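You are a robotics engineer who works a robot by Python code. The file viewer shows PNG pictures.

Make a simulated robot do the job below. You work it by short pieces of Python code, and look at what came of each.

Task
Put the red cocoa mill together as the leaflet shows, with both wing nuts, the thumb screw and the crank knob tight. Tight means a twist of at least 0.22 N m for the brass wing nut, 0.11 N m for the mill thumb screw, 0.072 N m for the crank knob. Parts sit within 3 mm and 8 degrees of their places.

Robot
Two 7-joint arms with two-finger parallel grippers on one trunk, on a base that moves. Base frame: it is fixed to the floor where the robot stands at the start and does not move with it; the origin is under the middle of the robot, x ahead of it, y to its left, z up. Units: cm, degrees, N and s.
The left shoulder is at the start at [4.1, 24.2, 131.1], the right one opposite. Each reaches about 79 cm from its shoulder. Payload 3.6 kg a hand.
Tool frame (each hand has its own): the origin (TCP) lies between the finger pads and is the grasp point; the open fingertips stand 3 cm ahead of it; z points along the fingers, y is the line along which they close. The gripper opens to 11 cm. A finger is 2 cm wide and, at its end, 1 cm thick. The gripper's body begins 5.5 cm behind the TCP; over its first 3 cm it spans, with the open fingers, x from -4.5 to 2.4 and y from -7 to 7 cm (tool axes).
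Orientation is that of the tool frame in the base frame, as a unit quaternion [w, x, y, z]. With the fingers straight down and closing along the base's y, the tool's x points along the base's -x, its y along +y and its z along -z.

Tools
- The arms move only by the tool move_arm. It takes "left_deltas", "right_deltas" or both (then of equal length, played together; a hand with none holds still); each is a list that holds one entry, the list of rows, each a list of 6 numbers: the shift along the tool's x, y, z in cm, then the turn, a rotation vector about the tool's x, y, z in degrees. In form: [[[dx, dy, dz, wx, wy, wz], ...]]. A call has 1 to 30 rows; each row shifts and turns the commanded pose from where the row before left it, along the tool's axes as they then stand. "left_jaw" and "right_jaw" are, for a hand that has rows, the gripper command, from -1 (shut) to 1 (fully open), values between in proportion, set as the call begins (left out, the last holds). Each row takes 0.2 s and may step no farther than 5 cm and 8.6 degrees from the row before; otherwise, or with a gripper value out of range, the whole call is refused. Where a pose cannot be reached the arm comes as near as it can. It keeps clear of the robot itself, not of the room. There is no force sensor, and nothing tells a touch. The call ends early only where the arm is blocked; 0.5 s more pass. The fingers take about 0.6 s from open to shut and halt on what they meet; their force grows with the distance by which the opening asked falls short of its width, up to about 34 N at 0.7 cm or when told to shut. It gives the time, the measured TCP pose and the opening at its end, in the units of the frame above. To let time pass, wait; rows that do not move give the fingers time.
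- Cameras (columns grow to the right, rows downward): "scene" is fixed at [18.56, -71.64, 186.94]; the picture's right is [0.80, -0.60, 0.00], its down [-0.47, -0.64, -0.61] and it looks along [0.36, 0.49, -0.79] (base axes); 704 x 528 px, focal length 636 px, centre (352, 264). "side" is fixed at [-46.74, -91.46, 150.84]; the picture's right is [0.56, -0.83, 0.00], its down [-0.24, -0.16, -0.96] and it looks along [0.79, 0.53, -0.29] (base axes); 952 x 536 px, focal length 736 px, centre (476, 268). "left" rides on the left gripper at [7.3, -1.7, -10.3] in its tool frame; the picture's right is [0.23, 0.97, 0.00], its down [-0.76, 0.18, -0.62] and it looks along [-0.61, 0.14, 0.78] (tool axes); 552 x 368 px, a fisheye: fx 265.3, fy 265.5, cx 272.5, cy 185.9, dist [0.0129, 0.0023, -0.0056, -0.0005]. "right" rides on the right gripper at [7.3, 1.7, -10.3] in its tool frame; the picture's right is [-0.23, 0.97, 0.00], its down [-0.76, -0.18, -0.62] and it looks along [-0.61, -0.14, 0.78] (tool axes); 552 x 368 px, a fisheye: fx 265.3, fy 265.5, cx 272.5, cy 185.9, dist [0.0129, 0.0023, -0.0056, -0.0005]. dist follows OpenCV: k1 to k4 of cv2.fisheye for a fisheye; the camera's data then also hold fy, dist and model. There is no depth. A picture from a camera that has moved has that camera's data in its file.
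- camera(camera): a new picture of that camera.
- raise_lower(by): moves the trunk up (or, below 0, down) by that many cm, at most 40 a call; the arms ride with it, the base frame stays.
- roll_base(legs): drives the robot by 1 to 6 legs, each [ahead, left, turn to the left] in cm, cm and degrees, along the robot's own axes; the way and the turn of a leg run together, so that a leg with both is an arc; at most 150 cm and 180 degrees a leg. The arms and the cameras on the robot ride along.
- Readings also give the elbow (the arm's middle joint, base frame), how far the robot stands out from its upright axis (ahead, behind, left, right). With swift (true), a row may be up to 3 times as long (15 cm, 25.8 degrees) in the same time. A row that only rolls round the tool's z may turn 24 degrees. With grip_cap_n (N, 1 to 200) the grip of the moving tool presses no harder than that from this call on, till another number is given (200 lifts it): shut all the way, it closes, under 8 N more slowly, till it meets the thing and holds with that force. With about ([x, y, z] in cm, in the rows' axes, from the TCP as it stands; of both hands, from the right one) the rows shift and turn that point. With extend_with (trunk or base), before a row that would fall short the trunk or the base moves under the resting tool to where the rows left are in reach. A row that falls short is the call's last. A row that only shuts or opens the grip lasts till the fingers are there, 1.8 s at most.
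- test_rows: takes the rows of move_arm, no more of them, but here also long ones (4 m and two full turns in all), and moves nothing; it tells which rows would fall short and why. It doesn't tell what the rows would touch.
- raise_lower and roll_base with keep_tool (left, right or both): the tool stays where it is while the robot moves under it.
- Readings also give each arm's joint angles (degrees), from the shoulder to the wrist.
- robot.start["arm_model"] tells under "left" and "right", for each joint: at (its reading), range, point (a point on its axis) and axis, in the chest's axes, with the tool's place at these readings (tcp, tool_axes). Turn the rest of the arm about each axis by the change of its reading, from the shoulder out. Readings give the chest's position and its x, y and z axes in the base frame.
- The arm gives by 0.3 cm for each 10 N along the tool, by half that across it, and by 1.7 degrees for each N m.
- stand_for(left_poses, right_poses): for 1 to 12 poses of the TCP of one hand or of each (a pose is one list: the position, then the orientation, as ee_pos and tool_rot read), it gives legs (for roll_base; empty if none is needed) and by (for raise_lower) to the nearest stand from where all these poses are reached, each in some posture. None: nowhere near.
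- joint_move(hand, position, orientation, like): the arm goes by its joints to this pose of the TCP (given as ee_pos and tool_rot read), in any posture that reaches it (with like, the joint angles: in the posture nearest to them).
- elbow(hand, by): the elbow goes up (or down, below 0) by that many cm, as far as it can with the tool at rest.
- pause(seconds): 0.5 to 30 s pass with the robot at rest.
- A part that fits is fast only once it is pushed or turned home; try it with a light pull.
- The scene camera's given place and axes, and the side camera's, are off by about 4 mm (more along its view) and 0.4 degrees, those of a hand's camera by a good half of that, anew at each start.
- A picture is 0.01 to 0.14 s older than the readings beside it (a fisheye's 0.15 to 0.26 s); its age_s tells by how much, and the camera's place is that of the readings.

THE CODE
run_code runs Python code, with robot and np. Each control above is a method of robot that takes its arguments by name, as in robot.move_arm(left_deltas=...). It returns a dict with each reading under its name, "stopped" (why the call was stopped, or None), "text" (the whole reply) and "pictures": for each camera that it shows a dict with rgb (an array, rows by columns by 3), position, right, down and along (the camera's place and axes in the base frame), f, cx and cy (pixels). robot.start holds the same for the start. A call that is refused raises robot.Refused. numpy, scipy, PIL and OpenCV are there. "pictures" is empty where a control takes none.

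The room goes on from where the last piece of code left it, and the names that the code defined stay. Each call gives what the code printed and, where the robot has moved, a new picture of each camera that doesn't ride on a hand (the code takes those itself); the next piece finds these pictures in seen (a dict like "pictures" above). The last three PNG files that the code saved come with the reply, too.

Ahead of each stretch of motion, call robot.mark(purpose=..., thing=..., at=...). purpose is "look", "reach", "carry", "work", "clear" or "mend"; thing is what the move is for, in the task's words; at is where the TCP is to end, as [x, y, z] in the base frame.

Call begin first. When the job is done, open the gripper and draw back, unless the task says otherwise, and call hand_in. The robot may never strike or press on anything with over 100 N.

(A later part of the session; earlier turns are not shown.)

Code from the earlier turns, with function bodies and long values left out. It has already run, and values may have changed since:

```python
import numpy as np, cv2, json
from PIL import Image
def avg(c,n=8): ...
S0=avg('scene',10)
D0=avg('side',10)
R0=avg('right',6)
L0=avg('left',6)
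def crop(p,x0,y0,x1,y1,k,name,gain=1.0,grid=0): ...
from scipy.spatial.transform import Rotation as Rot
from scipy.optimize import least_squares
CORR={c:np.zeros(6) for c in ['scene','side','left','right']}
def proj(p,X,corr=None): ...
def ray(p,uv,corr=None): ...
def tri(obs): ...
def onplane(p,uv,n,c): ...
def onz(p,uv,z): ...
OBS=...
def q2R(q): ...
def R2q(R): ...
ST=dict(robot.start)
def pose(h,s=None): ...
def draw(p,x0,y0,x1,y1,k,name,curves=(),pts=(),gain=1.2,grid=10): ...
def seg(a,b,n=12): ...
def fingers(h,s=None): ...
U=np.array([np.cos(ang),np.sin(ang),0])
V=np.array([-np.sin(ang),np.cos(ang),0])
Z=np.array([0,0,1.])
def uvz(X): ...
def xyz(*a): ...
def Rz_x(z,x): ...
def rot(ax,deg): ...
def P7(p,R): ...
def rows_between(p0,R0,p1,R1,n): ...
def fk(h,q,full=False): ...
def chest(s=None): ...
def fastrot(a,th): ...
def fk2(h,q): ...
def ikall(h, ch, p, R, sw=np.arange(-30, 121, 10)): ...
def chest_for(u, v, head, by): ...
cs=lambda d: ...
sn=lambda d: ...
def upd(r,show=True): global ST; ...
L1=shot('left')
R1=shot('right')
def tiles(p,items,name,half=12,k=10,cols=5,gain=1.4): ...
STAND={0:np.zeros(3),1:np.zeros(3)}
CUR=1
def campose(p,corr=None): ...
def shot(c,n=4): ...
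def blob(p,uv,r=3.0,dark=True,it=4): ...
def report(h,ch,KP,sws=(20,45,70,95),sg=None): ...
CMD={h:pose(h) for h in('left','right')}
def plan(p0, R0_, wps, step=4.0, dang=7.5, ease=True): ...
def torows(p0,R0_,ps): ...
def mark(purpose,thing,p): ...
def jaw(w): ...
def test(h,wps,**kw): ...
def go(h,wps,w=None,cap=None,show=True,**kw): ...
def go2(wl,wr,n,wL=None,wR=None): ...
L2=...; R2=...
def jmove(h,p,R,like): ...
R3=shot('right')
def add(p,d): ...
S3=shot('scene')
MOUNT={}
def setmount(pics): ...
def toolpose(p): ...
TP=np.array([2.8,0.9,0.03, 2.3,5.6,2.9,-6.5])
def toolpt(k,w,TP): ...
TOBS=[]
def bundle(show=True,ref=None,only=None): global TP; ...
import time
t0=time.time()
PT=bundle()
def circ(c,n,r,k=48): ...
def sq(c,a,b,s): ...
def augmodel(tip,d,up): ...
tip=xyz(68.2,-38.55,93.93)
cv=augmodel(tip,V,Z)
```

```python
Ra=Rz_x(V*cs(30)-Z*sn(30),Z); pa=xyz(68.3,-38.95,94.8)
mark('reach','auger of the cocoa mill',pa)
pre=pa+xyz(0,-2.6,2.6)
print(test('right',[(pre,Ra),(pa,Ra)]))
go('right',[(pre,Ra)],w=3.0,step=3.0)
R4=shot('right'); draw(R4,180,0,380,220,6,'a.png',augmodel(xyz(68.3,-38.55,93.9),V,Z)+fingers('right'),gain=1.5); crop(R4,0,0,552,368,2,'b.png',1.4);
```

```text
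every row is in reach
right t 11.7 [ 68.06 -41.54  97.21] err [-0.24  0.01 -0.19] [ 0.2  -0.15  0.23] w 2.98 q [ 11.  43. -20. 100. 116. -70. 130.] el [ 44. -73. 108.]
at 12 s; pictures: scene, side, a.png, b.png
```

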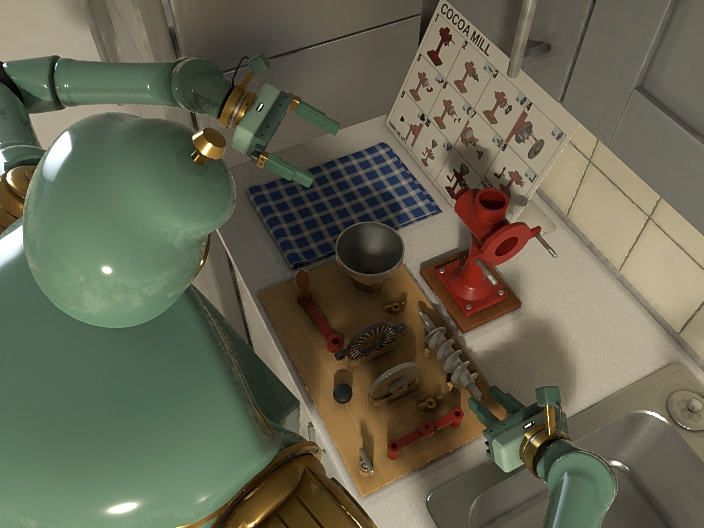

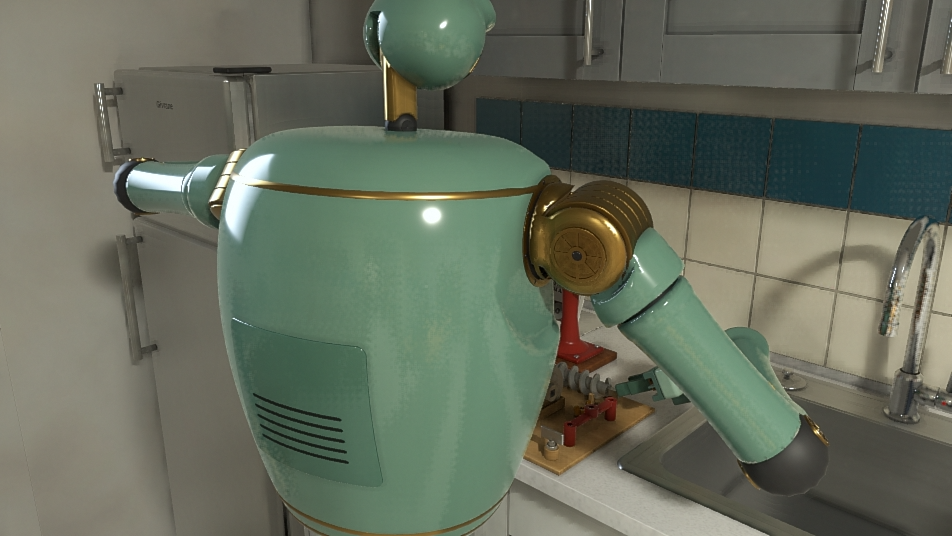

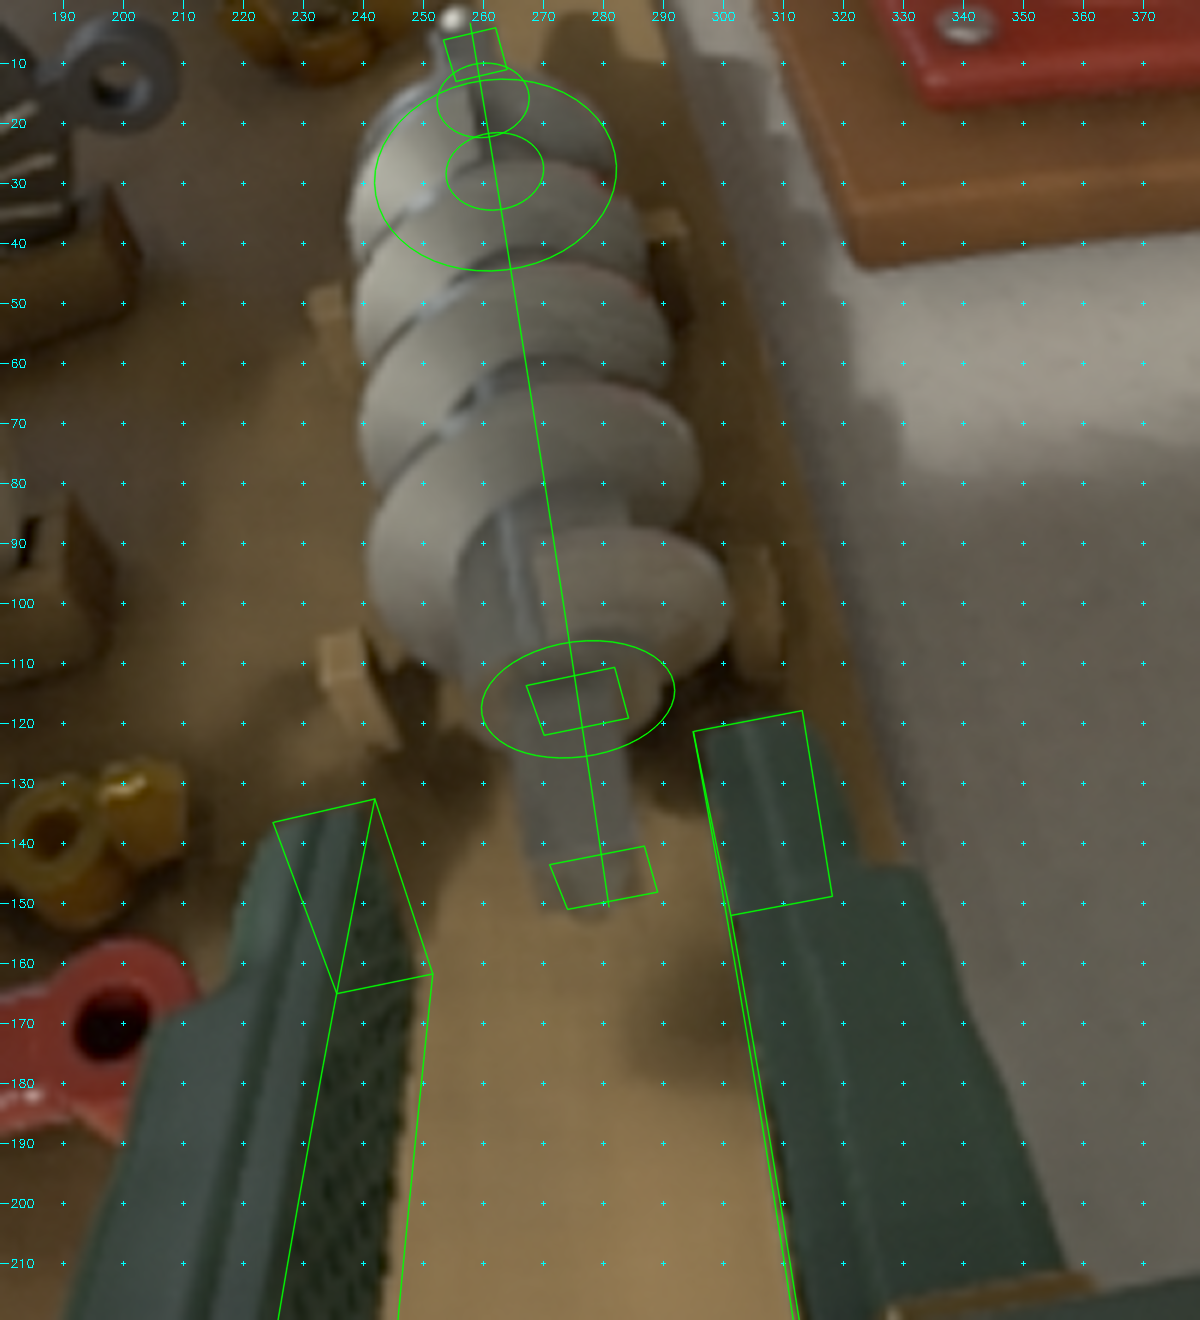

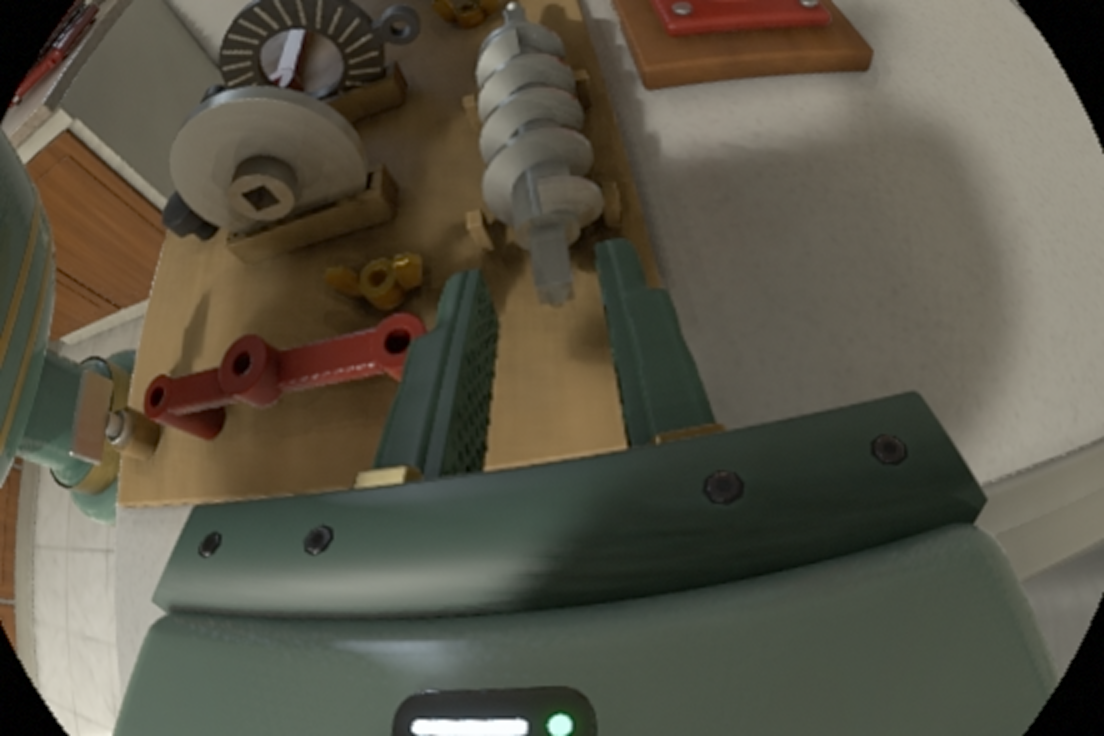

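```python
add(R4,{'brA':blob(R4,(78,199),5),'brC':blob(R4,(120.5,182),6),'brB':blob(R4,(198.3,170.4),8),'wn1':blob(R4,(188.5,138),5),'s2':(340.8,3.9),'hub':(130,98.5),'augL':(255,2.6)})
tiles(R4,[(n,OBS[n][-1][1]) for n in ['brA','brC','brB','wn1','s2','hub','augL']]+[('s3',PT['s3']),('earF',PT['earF'])],'a.png',half=14,k=9)
PT=bundle(only=['brA','brC','brB','wn1','s2','hub','augL','augR','bore','stNt','stFt'])
t,R=toolpose(R4); print(uvz(t),uvz(pose('right')[0]),uvz(CMD['right'][0]))
for uv in [(277.3,143),(273.5,122)]: print(uvz(onz(R4,uv,94.43)))
```

```text
{'scene': array([ 0.38,  0.06, -0.27, -0.46,  0.14,  0.03]), 'side': array([-0.04, -0.03, -0.46,  0.03,  0.1 , -0.11]), 'left': array([ 0.12,  0.09,  0.04, -0.04,  0.19, -0.02]), 'right': array([-0.03,  0.01,  0.25, -0.14,  0.13,  0.08])} {0: array([-0.01, -0.05, -0.09]), 1: array([0., 0., 0.])} [ 2.88  0.95  0.11  2.32  4.62  2.54 -6.58] rms 0.651586089157382
[[-0.    0.    0.    0.01  0.02 -0.03]
 [-0.01  0.01 -0.01 -0.02 -0.05  0.  ]
 [-0.01  0.06  0.03 -0.07 -0.07  0.04]
 [ 0.02 -0.01  0.01  0.01  0.02 -0.02]
 [ 0.11 -0.01  0.   -0.    0.03  0.  ]
 [ 0.02  0.01 -0.03 -0.    0.06  0.01]
 [ 0.03 -0.02 -0.03  0.11  0.07  0.02]
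 [ 0.    0.01  0.   -0.03  0.   -0.01]]
brA [ 52.19 -39.41  95.17] [0.2 0.3 0.1 0.2 0.9 0.5 1.1]
brC [ 57.8  -39.43  96.01] [0.2 0.1 0.2 0.4 0.3 1.2 1.  0.3 0.2 1.5]
brB [ 63.39 -39.47  95.2 ] [0.2 0.2 0.2 0.6 0.5 1.  1.  0.4 0.2 2.2]
s2 [ 76.49 -23.17  93.79] [0.1 0.1 0.2 0.7 0.7 1.1 0.2 0.5 1.4]
stNt [ 74.23 -29.22 110.15] [0.2 0.2]
stFt [ 85.39 -29.24 110.15] [0.3 0.4]
bore [ 79.72 -24.4  110.27] [0.2 0.  1.1]
augR [ 68.16 -38.38  94.02] [0.2 0.1 0.1 1.  0.3 1.2]
hub [ 57.33 -32.05  96.06] [0.4 0.1 0.9 0.2 1.4]
wn1 [ 61.37 -35.29  92.88] [0.3 0.3 0.3 0.9 1.1 0.5 1.3]
augL [ 68.18 -20.61  94.21] [0.2 0.3 0.7 0.7 0.9 1.3]
[0.7, 0.5, 0.4, 0.3, 0.3, 1.0, 0.2, 0.2, 0.2, 0.1, 0.2, 0.2, 0.1, 0.1, 0.1, 0.4, 0.1, 0.1, 0.1, 0.5, 0.1, 0.2, 0.2, 0.2, 0.4]
[ 68.06 -41.45  97.23] [ 68.06 -41.54  97.21] [ 68.3  -41.55  97.4 ]
[ 68.2  -38.25  94.43]
[ 68.15 -36.63  94.43]
at 12 s; pictures: a.png
```

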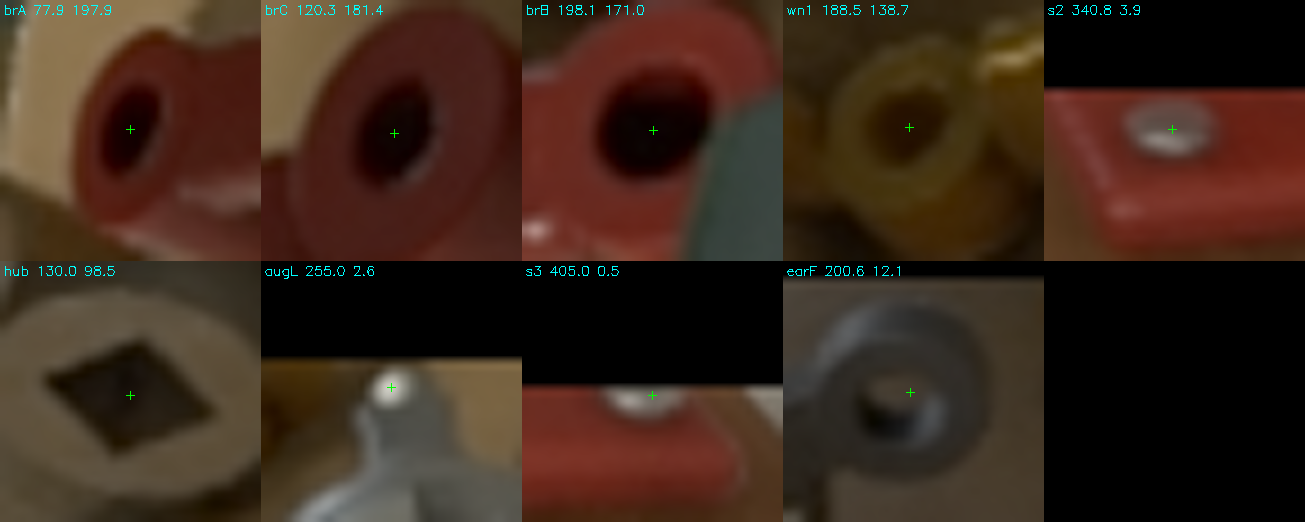

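```python
def rel(h,pic,p,R=None):
    # commanded pose that brings the tool to p (R), measured in the frame of that picture
    t,Rt=toolpose(pic); c,Rc=pic['cmd']
    return c+(np.asarray(p)-t),(Rc if R is None else R)
def shot(c,n=4):
    q=avg(c,n); q['cam']=c; q['st']=dict(ST); q['stand']=CUR
    if c in CMD: q['cmd']=CMD[c]
    return q
R4['cmd']=CMD['right']
def grip(h,w,cap=None,show=True):
    a={h+'_deltas':[[[0,0,0,0,0,0]]],h+'_jaw':jaw(w)}
    if cap is not None: a['grip_cap_n']=cap
    r=upd(robot.move_arm(**a),False)
    if show: print('grip',ST[h+'_gripper_width'],uvz(pose(h)[0]),r['stopped'],'t',ST['clock'])
    return r
pa,_=rel('right',R4,xyz(68.16,-38.95,94.8))
go('right',[(pa,Ra)],step=1.5)
grip('right',0)
R5=shot('right')
mark('carry','auger of the cocoa mill',xyz(79.7,-27.5,111.2))
go('right',[(pa+xyz(0,0,3.5),Ra)],step=1.2)
R6=shot('right'); S6=shot('scene'); D6=shot('side')
a=crop(R5,200,0,350,200,5,'a.png',1.5,10); b=crop(R6,200,0,350,200,5,'a.png',1.5,10); Image.fromarray(np.hstack([a,b])).save('a.png')
draw(D6,530,330,680,420,8,'b.png',augmodel(xyz(68.3,-38.55,97.4),V,Z),gain=1.4);
```

```text
right t 13.4 [ 68.35 -39.19  94.8 ] err [-0.06 -0.14 -0.17] [ 0.24 -0.11  0.15] w 2.98 q [ 12.  39. -23.  96. 113. -69. 129.] el [ 44. -71. 107.]
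grip 1.15 [ 68.32 -39.17  94.76] None t 14.0
right t 15.1 [ 68.4  -38.97  98.55] err [-0.    0.08  0.08] [-0.07  0.1  -0.09] w 1.14 q [ 14.  42. -23. 102. 113. -69. 136.] el [ 45. -73. 108.]
at 15 s; pictures: scene, side, a.png, b.png
```

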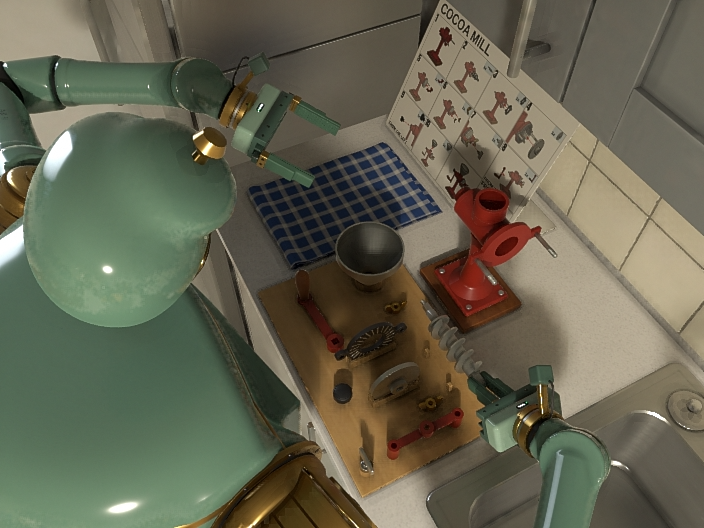

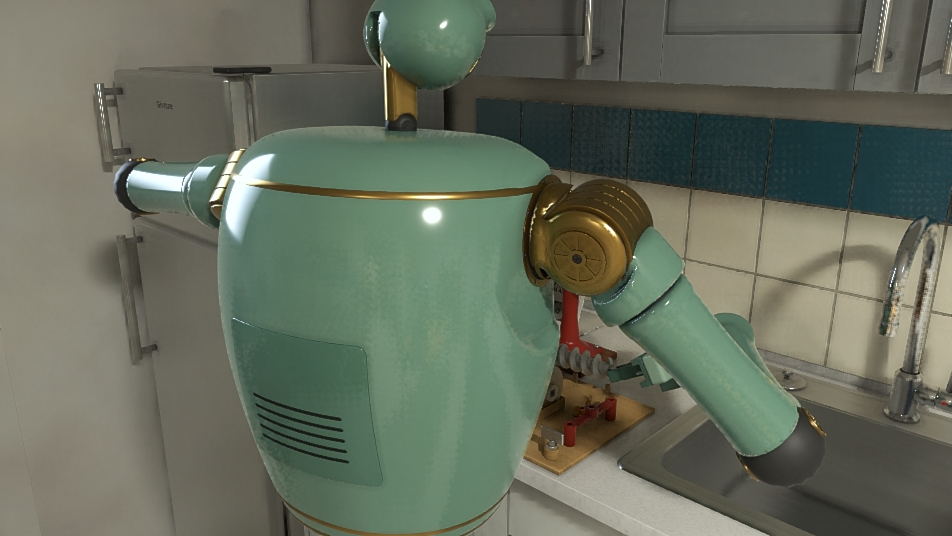

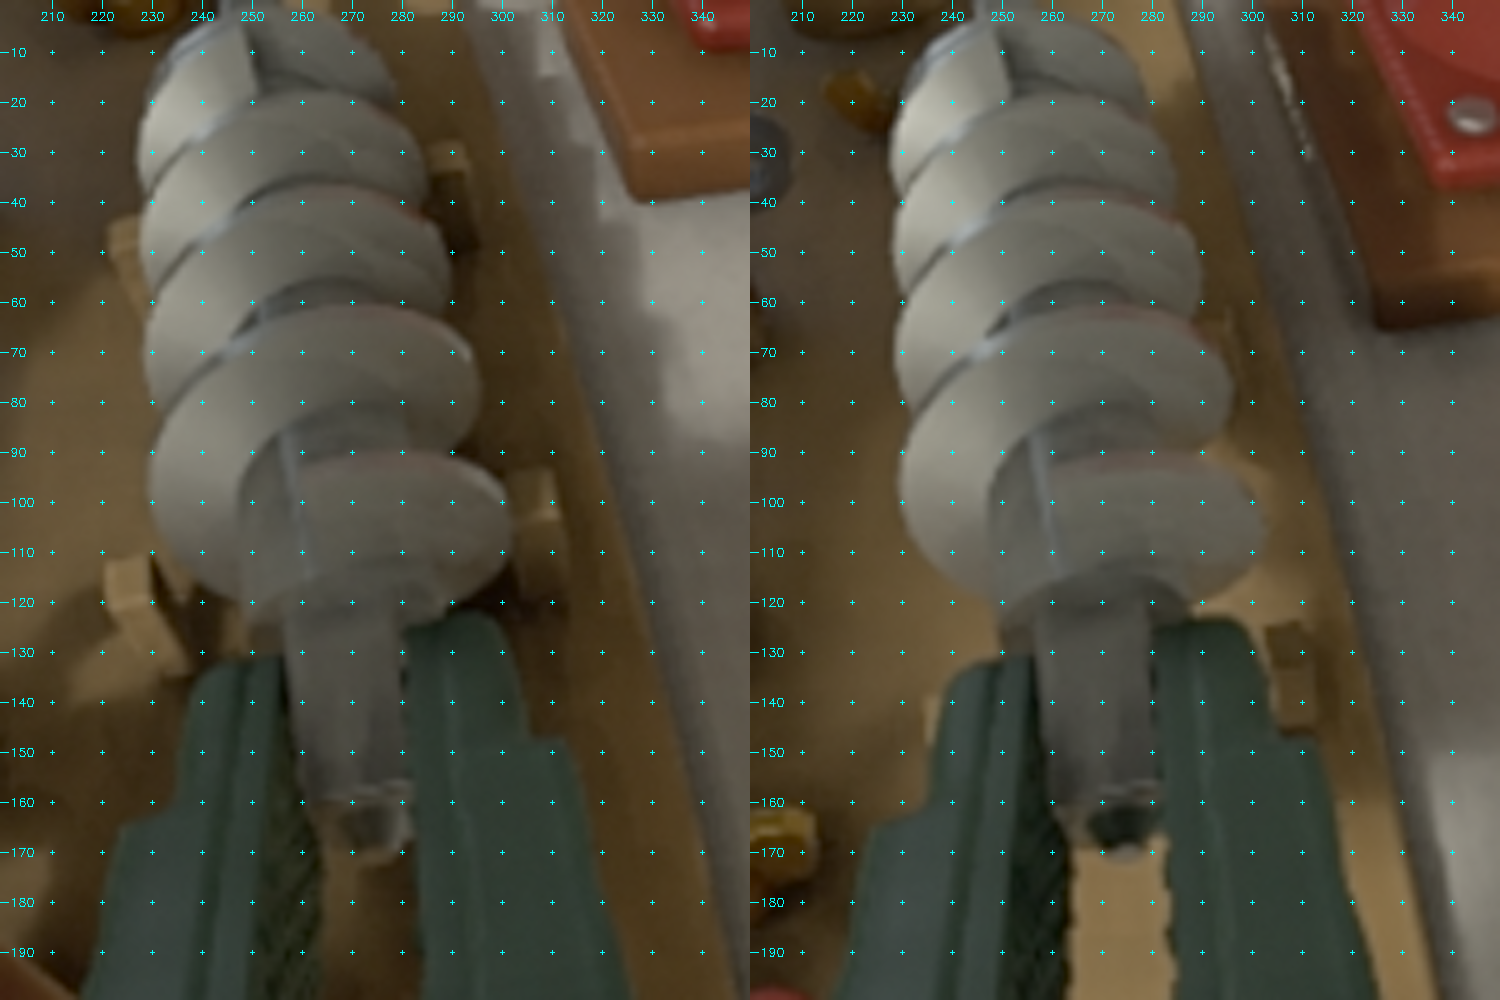

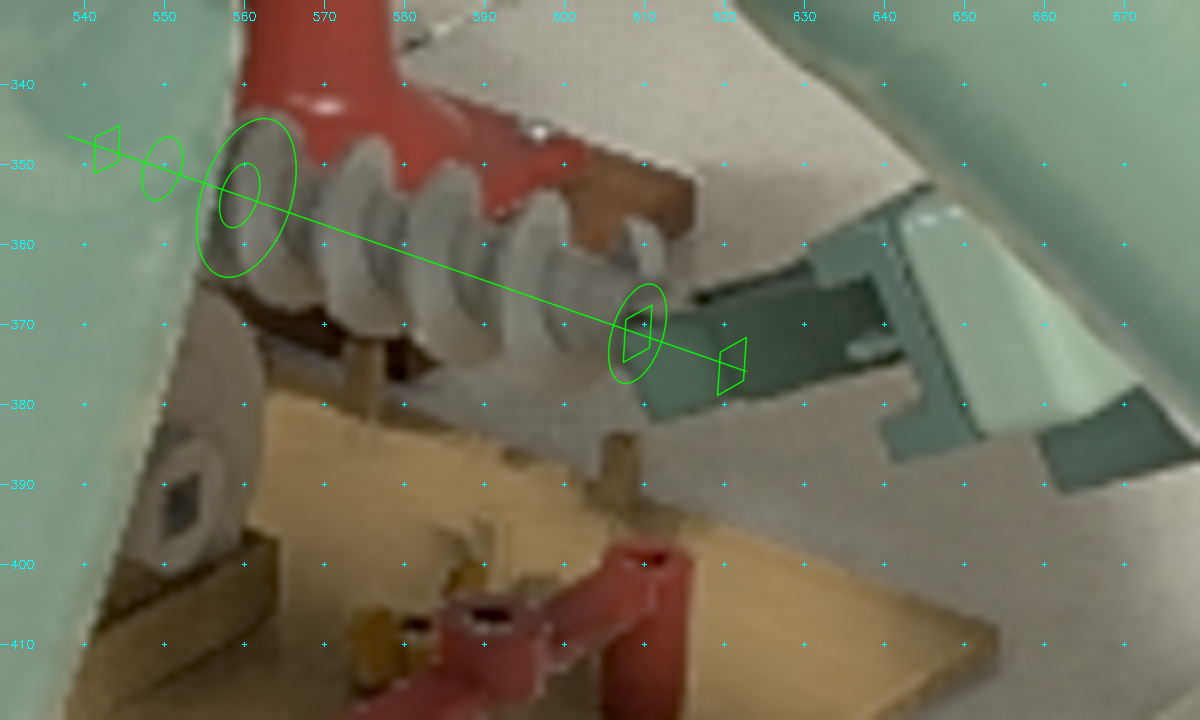

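```python
AX=np.array([79.8,110.15])
def at(u,v,z): return xyz(u,v,z)
off=uvz(pa)-np.array([68.3,0,93.9]); print(off)
def augpose(dv,du=0,dz=0): return xyz(AX[0]+off[0]+du,off[1]+dv,AX[1]+off[2]+dz)
wps=[(pa+xyz(3,-4.5,7),Ra),(pa+xyz(7.5,-6.2,12.5),Ra),(augpose(-5.8),Ra,2.0),(augpose(-3),Ra,1.5),(augpose(-0.3),Ra,1.5)]
print(test('right',wps))
go('right',wps,step=3)
R7=shot('right'); S7=shot('scene',8); L7=shot('left'); D7=shot('side')
tip=xyz(AX[0],-38.85,AX[1]); mill=[circ(xyz(AX[0],-24.4,AX[1]),V,1.98),circ(xyz(AX[0],-24.4,AX[1]),V,4.15)]+[seg(xyz(AX[0]+s*5.6,-24.4,AX[1]),xyz(AX[0]+s*5.6,-29.4,AX[1])) for s in(1,-1)]
draw(S7,460,205,600,335,9,'a.png',augmodel(tip,V,Z)+mill,gain=1.4)
draw(R7,150,0,370,180,6,'b.png',augmodel(tip,V,Z)+mill,gain=1.4)
draw(L7,240,0,400,90,8,'c.png',augmodel(tip,V,Z)+mill,gain=1.4);
```

```text
[  0.1  -39.05   1.07]
every row is in reach
right t 18.8 [ 80.06 -39.21 111.08] err [ 0.16  0.13 -0.14] [-0.09  0.24 -0.01] w 1.14 q [ 44.  41. -28.  85. 126. -86. 148.] el [ 56. -69. 114.]
at 19 s; pictures: scene, side, a.png, b.png, c.png
```

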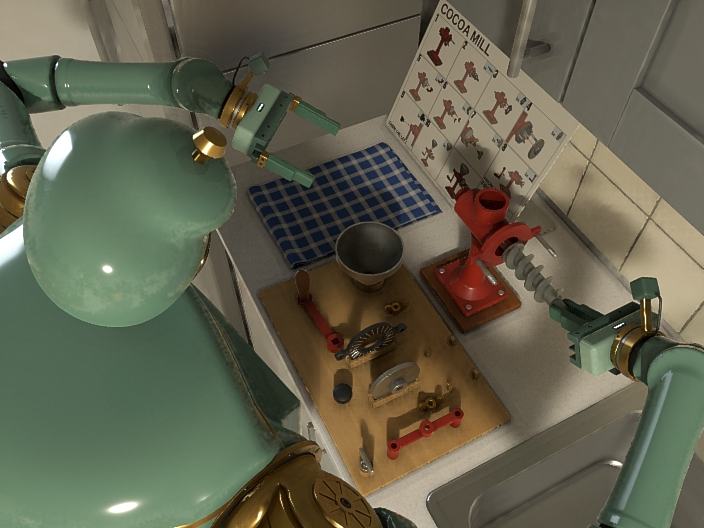

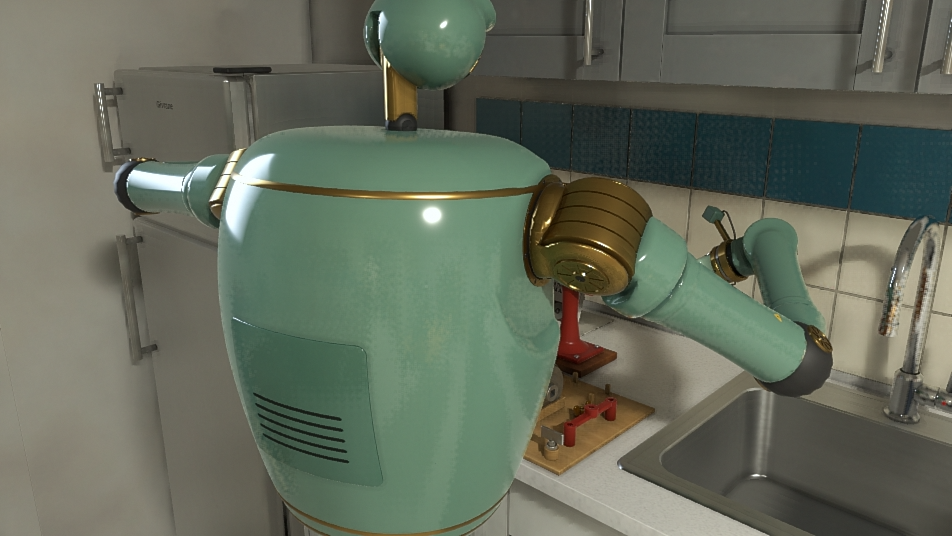

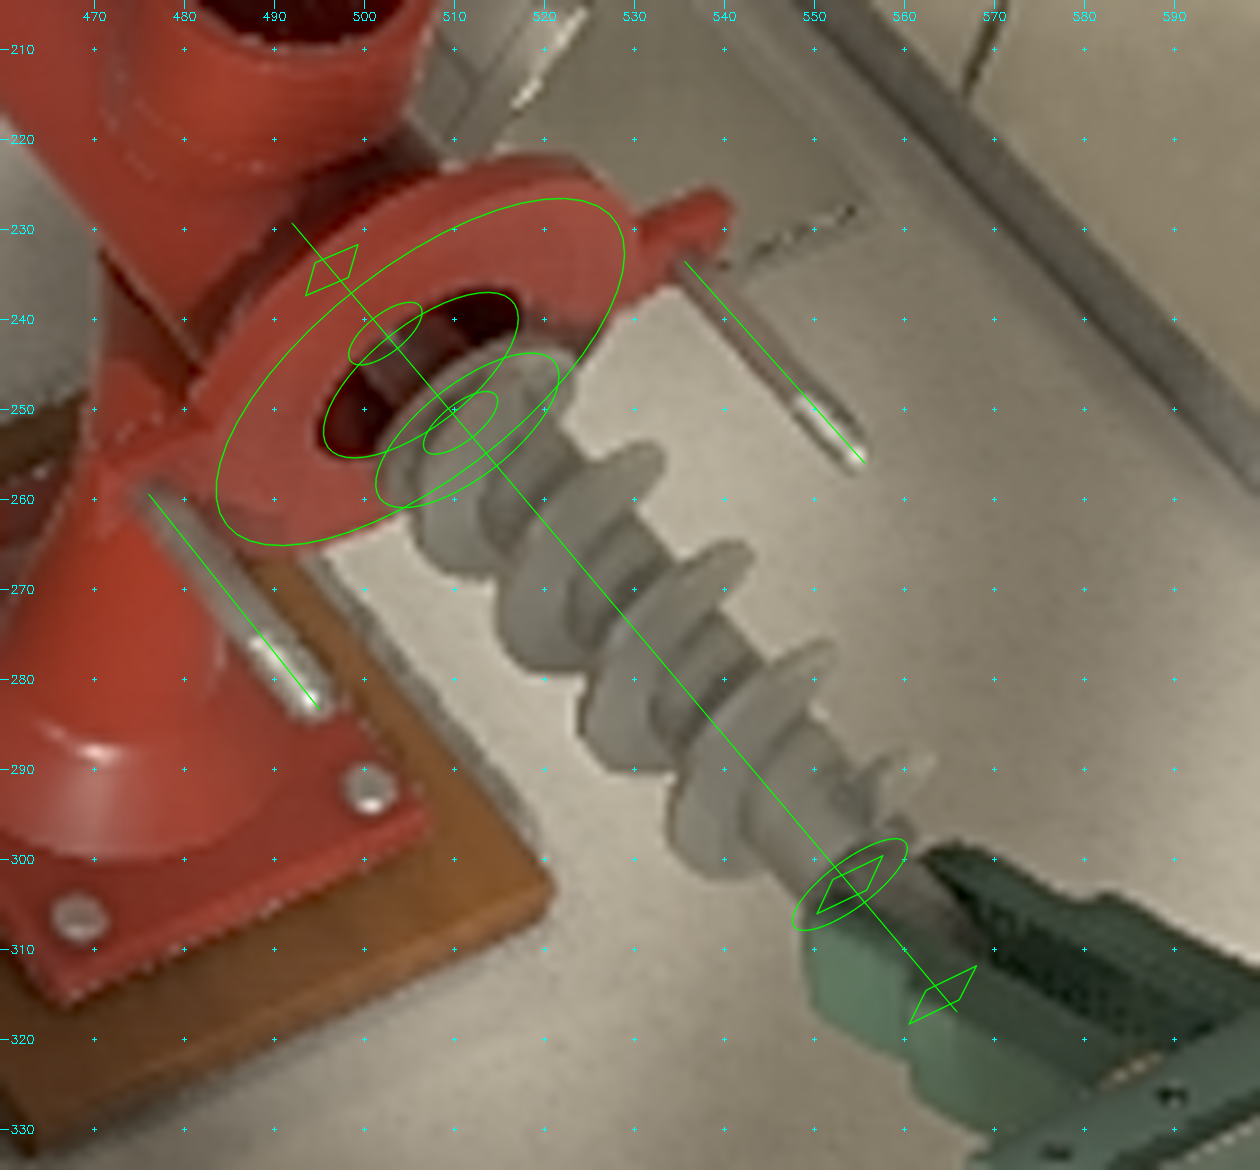

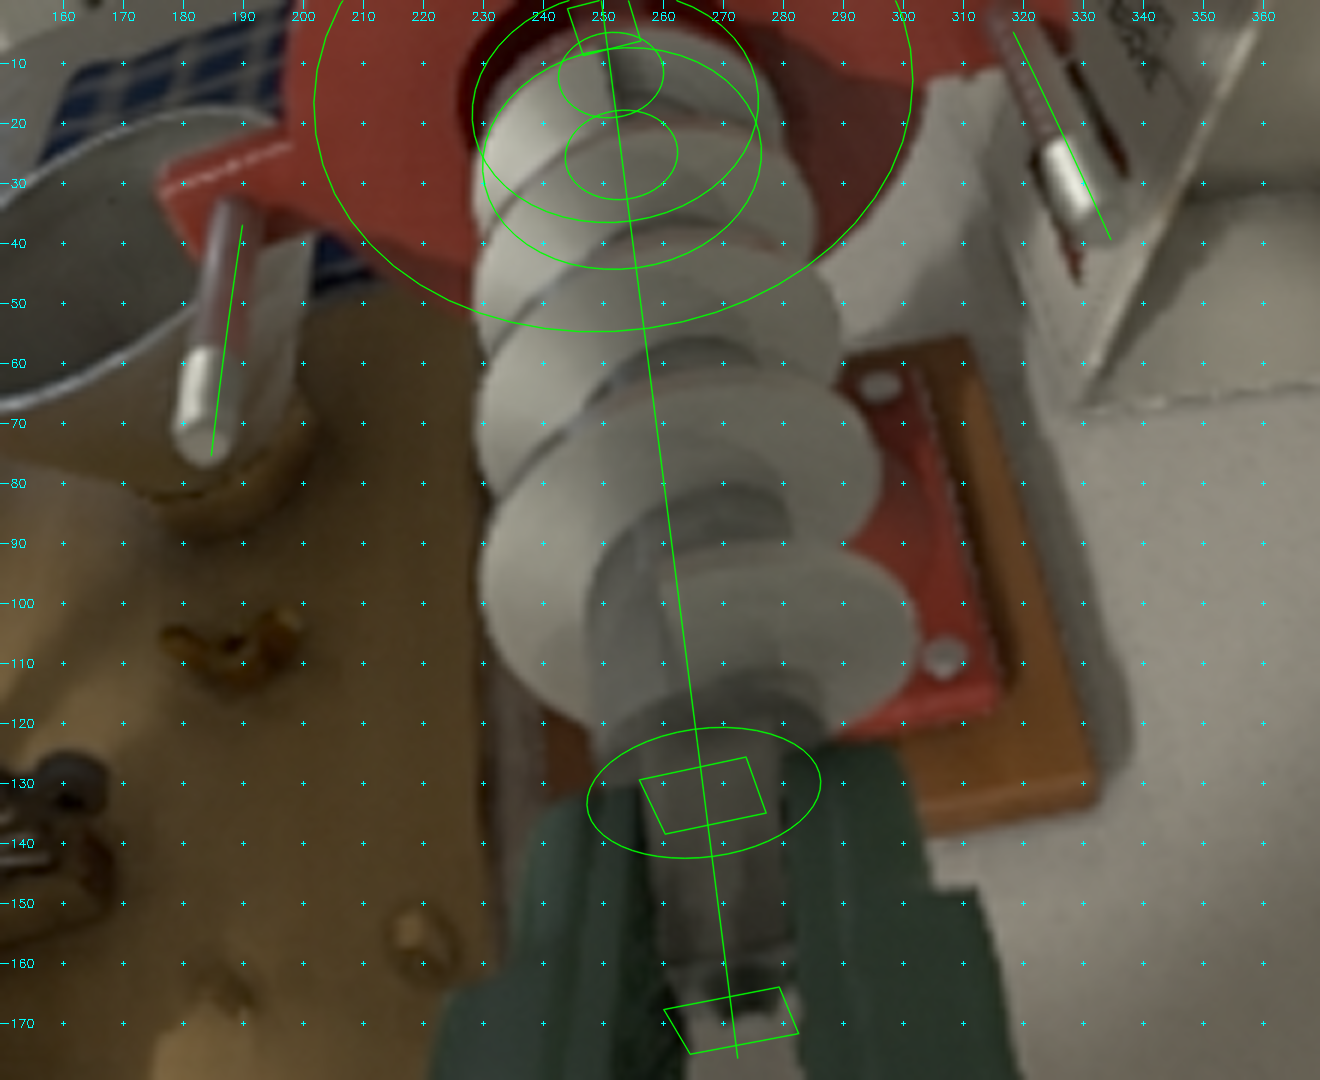

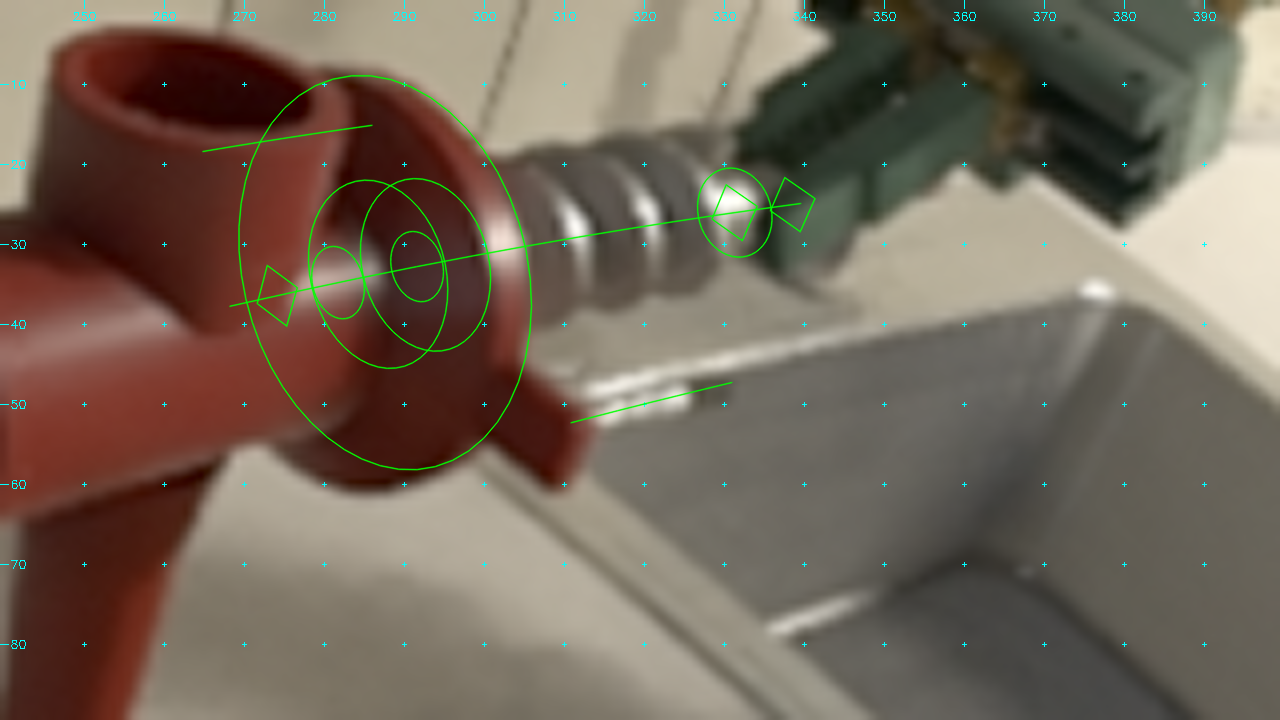

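```python
def rect(p,o,a,b,ar,br,k=80,gain=1.4,grid=1.0,name=None,raw=False):
    A=np.arange(ar[0],ar[1],1/k); B=np.arange(br[1],br[0],-1/k)
    X=o+A[None,:,None]*a+B[:,None,None]*b; uv=proj(p,X).astype(np.float32)
    im=cv2.remap(p['f32'],uv[...,0],uv[...,1],cv2.INTER_CUBIC)
    if raw: return im,A,B
    im=np.clip(255*(np.clip(im,0,255)/255)**(1/gain),0,255).astype(np.uint8).copy()
    if grid:
        for x in np.arange(np.ceil(ar[0]/grid)*grid,ar[1],grid):
            X_=int(round((x-ar[0])*k)); cv2.putText(im,'%g'%x,(X_-8,12),0,0.4,(0,255,255),1)
            for y in np.arange(np.ceil(br[0]/grid)*grid,br[1],grid):
                cv2.drawMarker(im,(X_,int(round((br[1]-y)*k))),(0,255,0),cv2.MARKER_CROSS,9 if (abs(x)<1e-6 or abs(y)<1e-6) else 5,1)
        for y in np.arange(np.ceil(br[0]/grid)*grid,br[1],grid): cv2.putText(im,'%g'%y,(2,int(round((br[1]-y)*k))+4),0,0.4,(0,255,255),1)
    if name: Image.fromarray(im).save(name)
    return im
def axview(p,o,d,ar,br,**kw):
    t,_=campose(p); n=np.cross(d,o-t); n/=np.linalg.norm(n)
    if n@(U+0.8*Z)<0: n=-n
    print(p['cam'],'up =',uvz(n)); return rect(p,o,d,n,ar,br,**kw)
def save(ims,name,v=True):
    m=max(i.shape[1 if v else 0] for i in ims)
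    ims=[np.pad(i,((0,4 if v else m-i.shape[0]),(0,m-i.shape[1] if v else 4),(0,0))) for i in ims]
    Image.fromarray(np.vstack(ims) if v else np.hstack(ims)).save(name)
O=xyz(AX[0],-24.4,AX[1])
save([axview(p,O,V,(-15,5),(-3.2,3.2),k=70) for p in(S7,R7,L7)],'a.png')
save([rect(p,O,U,Z,(-7,7),(-4.6,4.6),k=70) for p in(S0,D0,R2,R7)][:2],'b.png')
```

```text
scene up = [0.84 0.   0.54]
right up = [ 0.99  0.   -0.15]
left up = [ 0.63 -0.    0.78]
at 19 s; pictures: a.png, b.png
```

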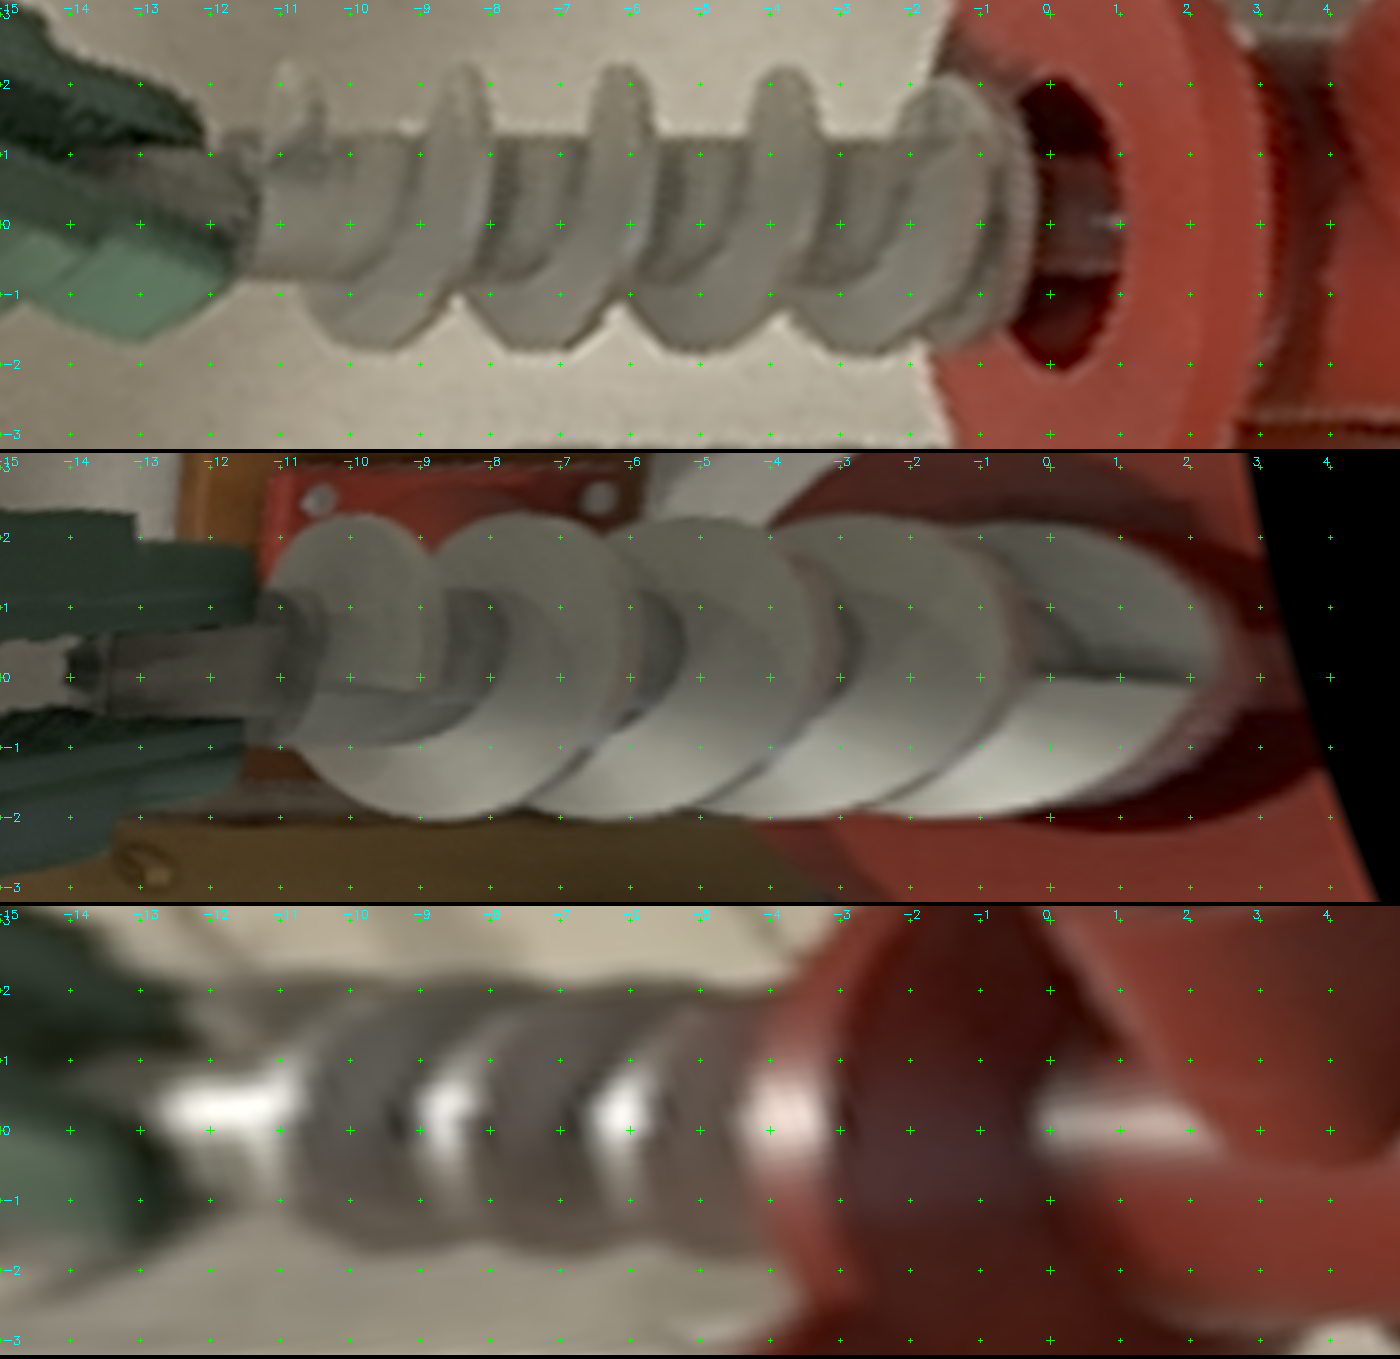

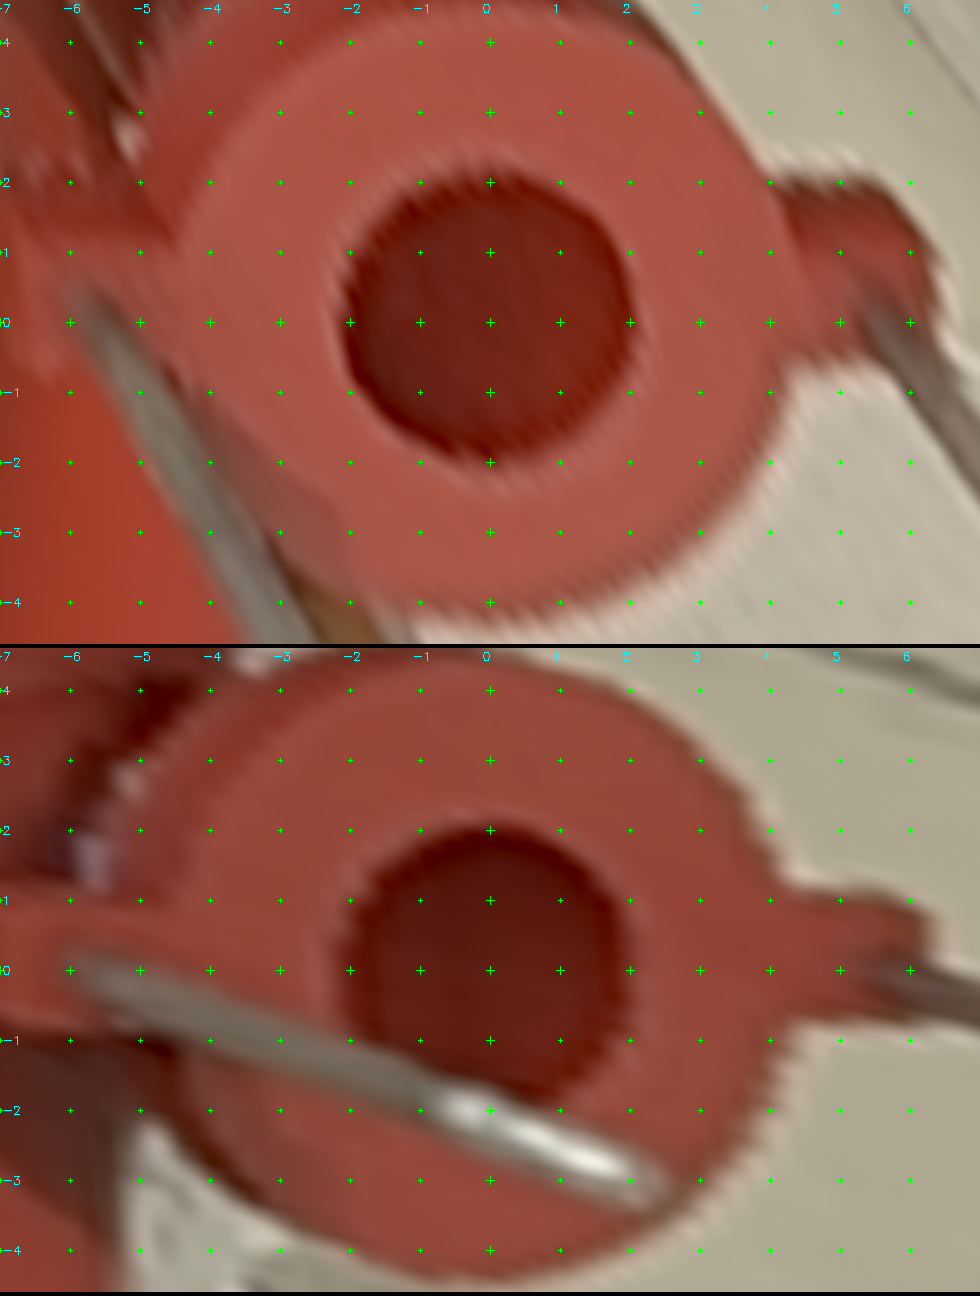

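```python
def millshift(p=None):
    p=shot('scene',3) if p is None else p; out=[]
    for (x0,y0,x1,y1) in((455,188,490,215),(425,262,462,300)):
        a=S0['f32'][y0:y1,x0:x1]; b=p['f32'][y0:y1,x0:x1]
        fa=(a[...,0]/(a.sum(2)+20)).astype(np.float32); fb=(b[...,0]/(b.sum(2)+20)).astype(np.float32)
        try:
            _,w=cv2.findTransformECC(fa,fb,np.eye(2,3,dtype=np.float32),cv2.MOTION_TRANSLATION,(3,50,1e-5),None,1); out.append(w[:,2].round(2))
        except Exception as e: out.append(None)
    return out
mark('work','auger into the mill body',augpose(10,-0.21,-0.06))
go('right',[(augpose(0.2,-0.21,-0.06),Ra),(augpose(1.8,-0.21,-0.06),Ra)],step=0.5)
print(millshift())
e=uvz(pose('right')[0]-CMD['right'][0])
if e[1]>-0.25:
    go('right',[(augpose(4.3,-0.21,-0.06),Ra)],step=0.8); print(millshift())
R8=shot('right'); S8=shot('scene',6)
save([axview(p,O,V,(-12,6),(-3.2,3.2),k=70) for p in(S8,R8)],'a.png'); crop(R8,0,0,552,368,2,'b.png',1.4);
```

```text
right t 20.3 [ 79.78 -37.07 111.07] err [ 0.09  0.18 -0.09] [ 0.04  0.02 -0.42] w 1.14 q [ 44.  39. -29.  86. 122. -83. 149.] el [ 56. -68. 114.]
[array([-0.06, -0.03], dtype=float32), array([ 0.01, -0.03], dtype=float32)]
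right t 21.4 [ 79.74 -34.71 111.2 ] err [0.05 0.03 0.04] [-0.15  0.1  -0.27] w 1.14 q [ 46.  36. -31.  86. 120. -82. 150.] el [ 56. -67. 114.]
[array([-0.06, -0.07], dtype=float32), array([ 0.08, -0.12], dtype=float32)]
scene up = [0.84 0.   0.54]
right up = [ 0.99 -0.   -0.12]
at 21 s; pictures: scene, side, a.png, b.png
```

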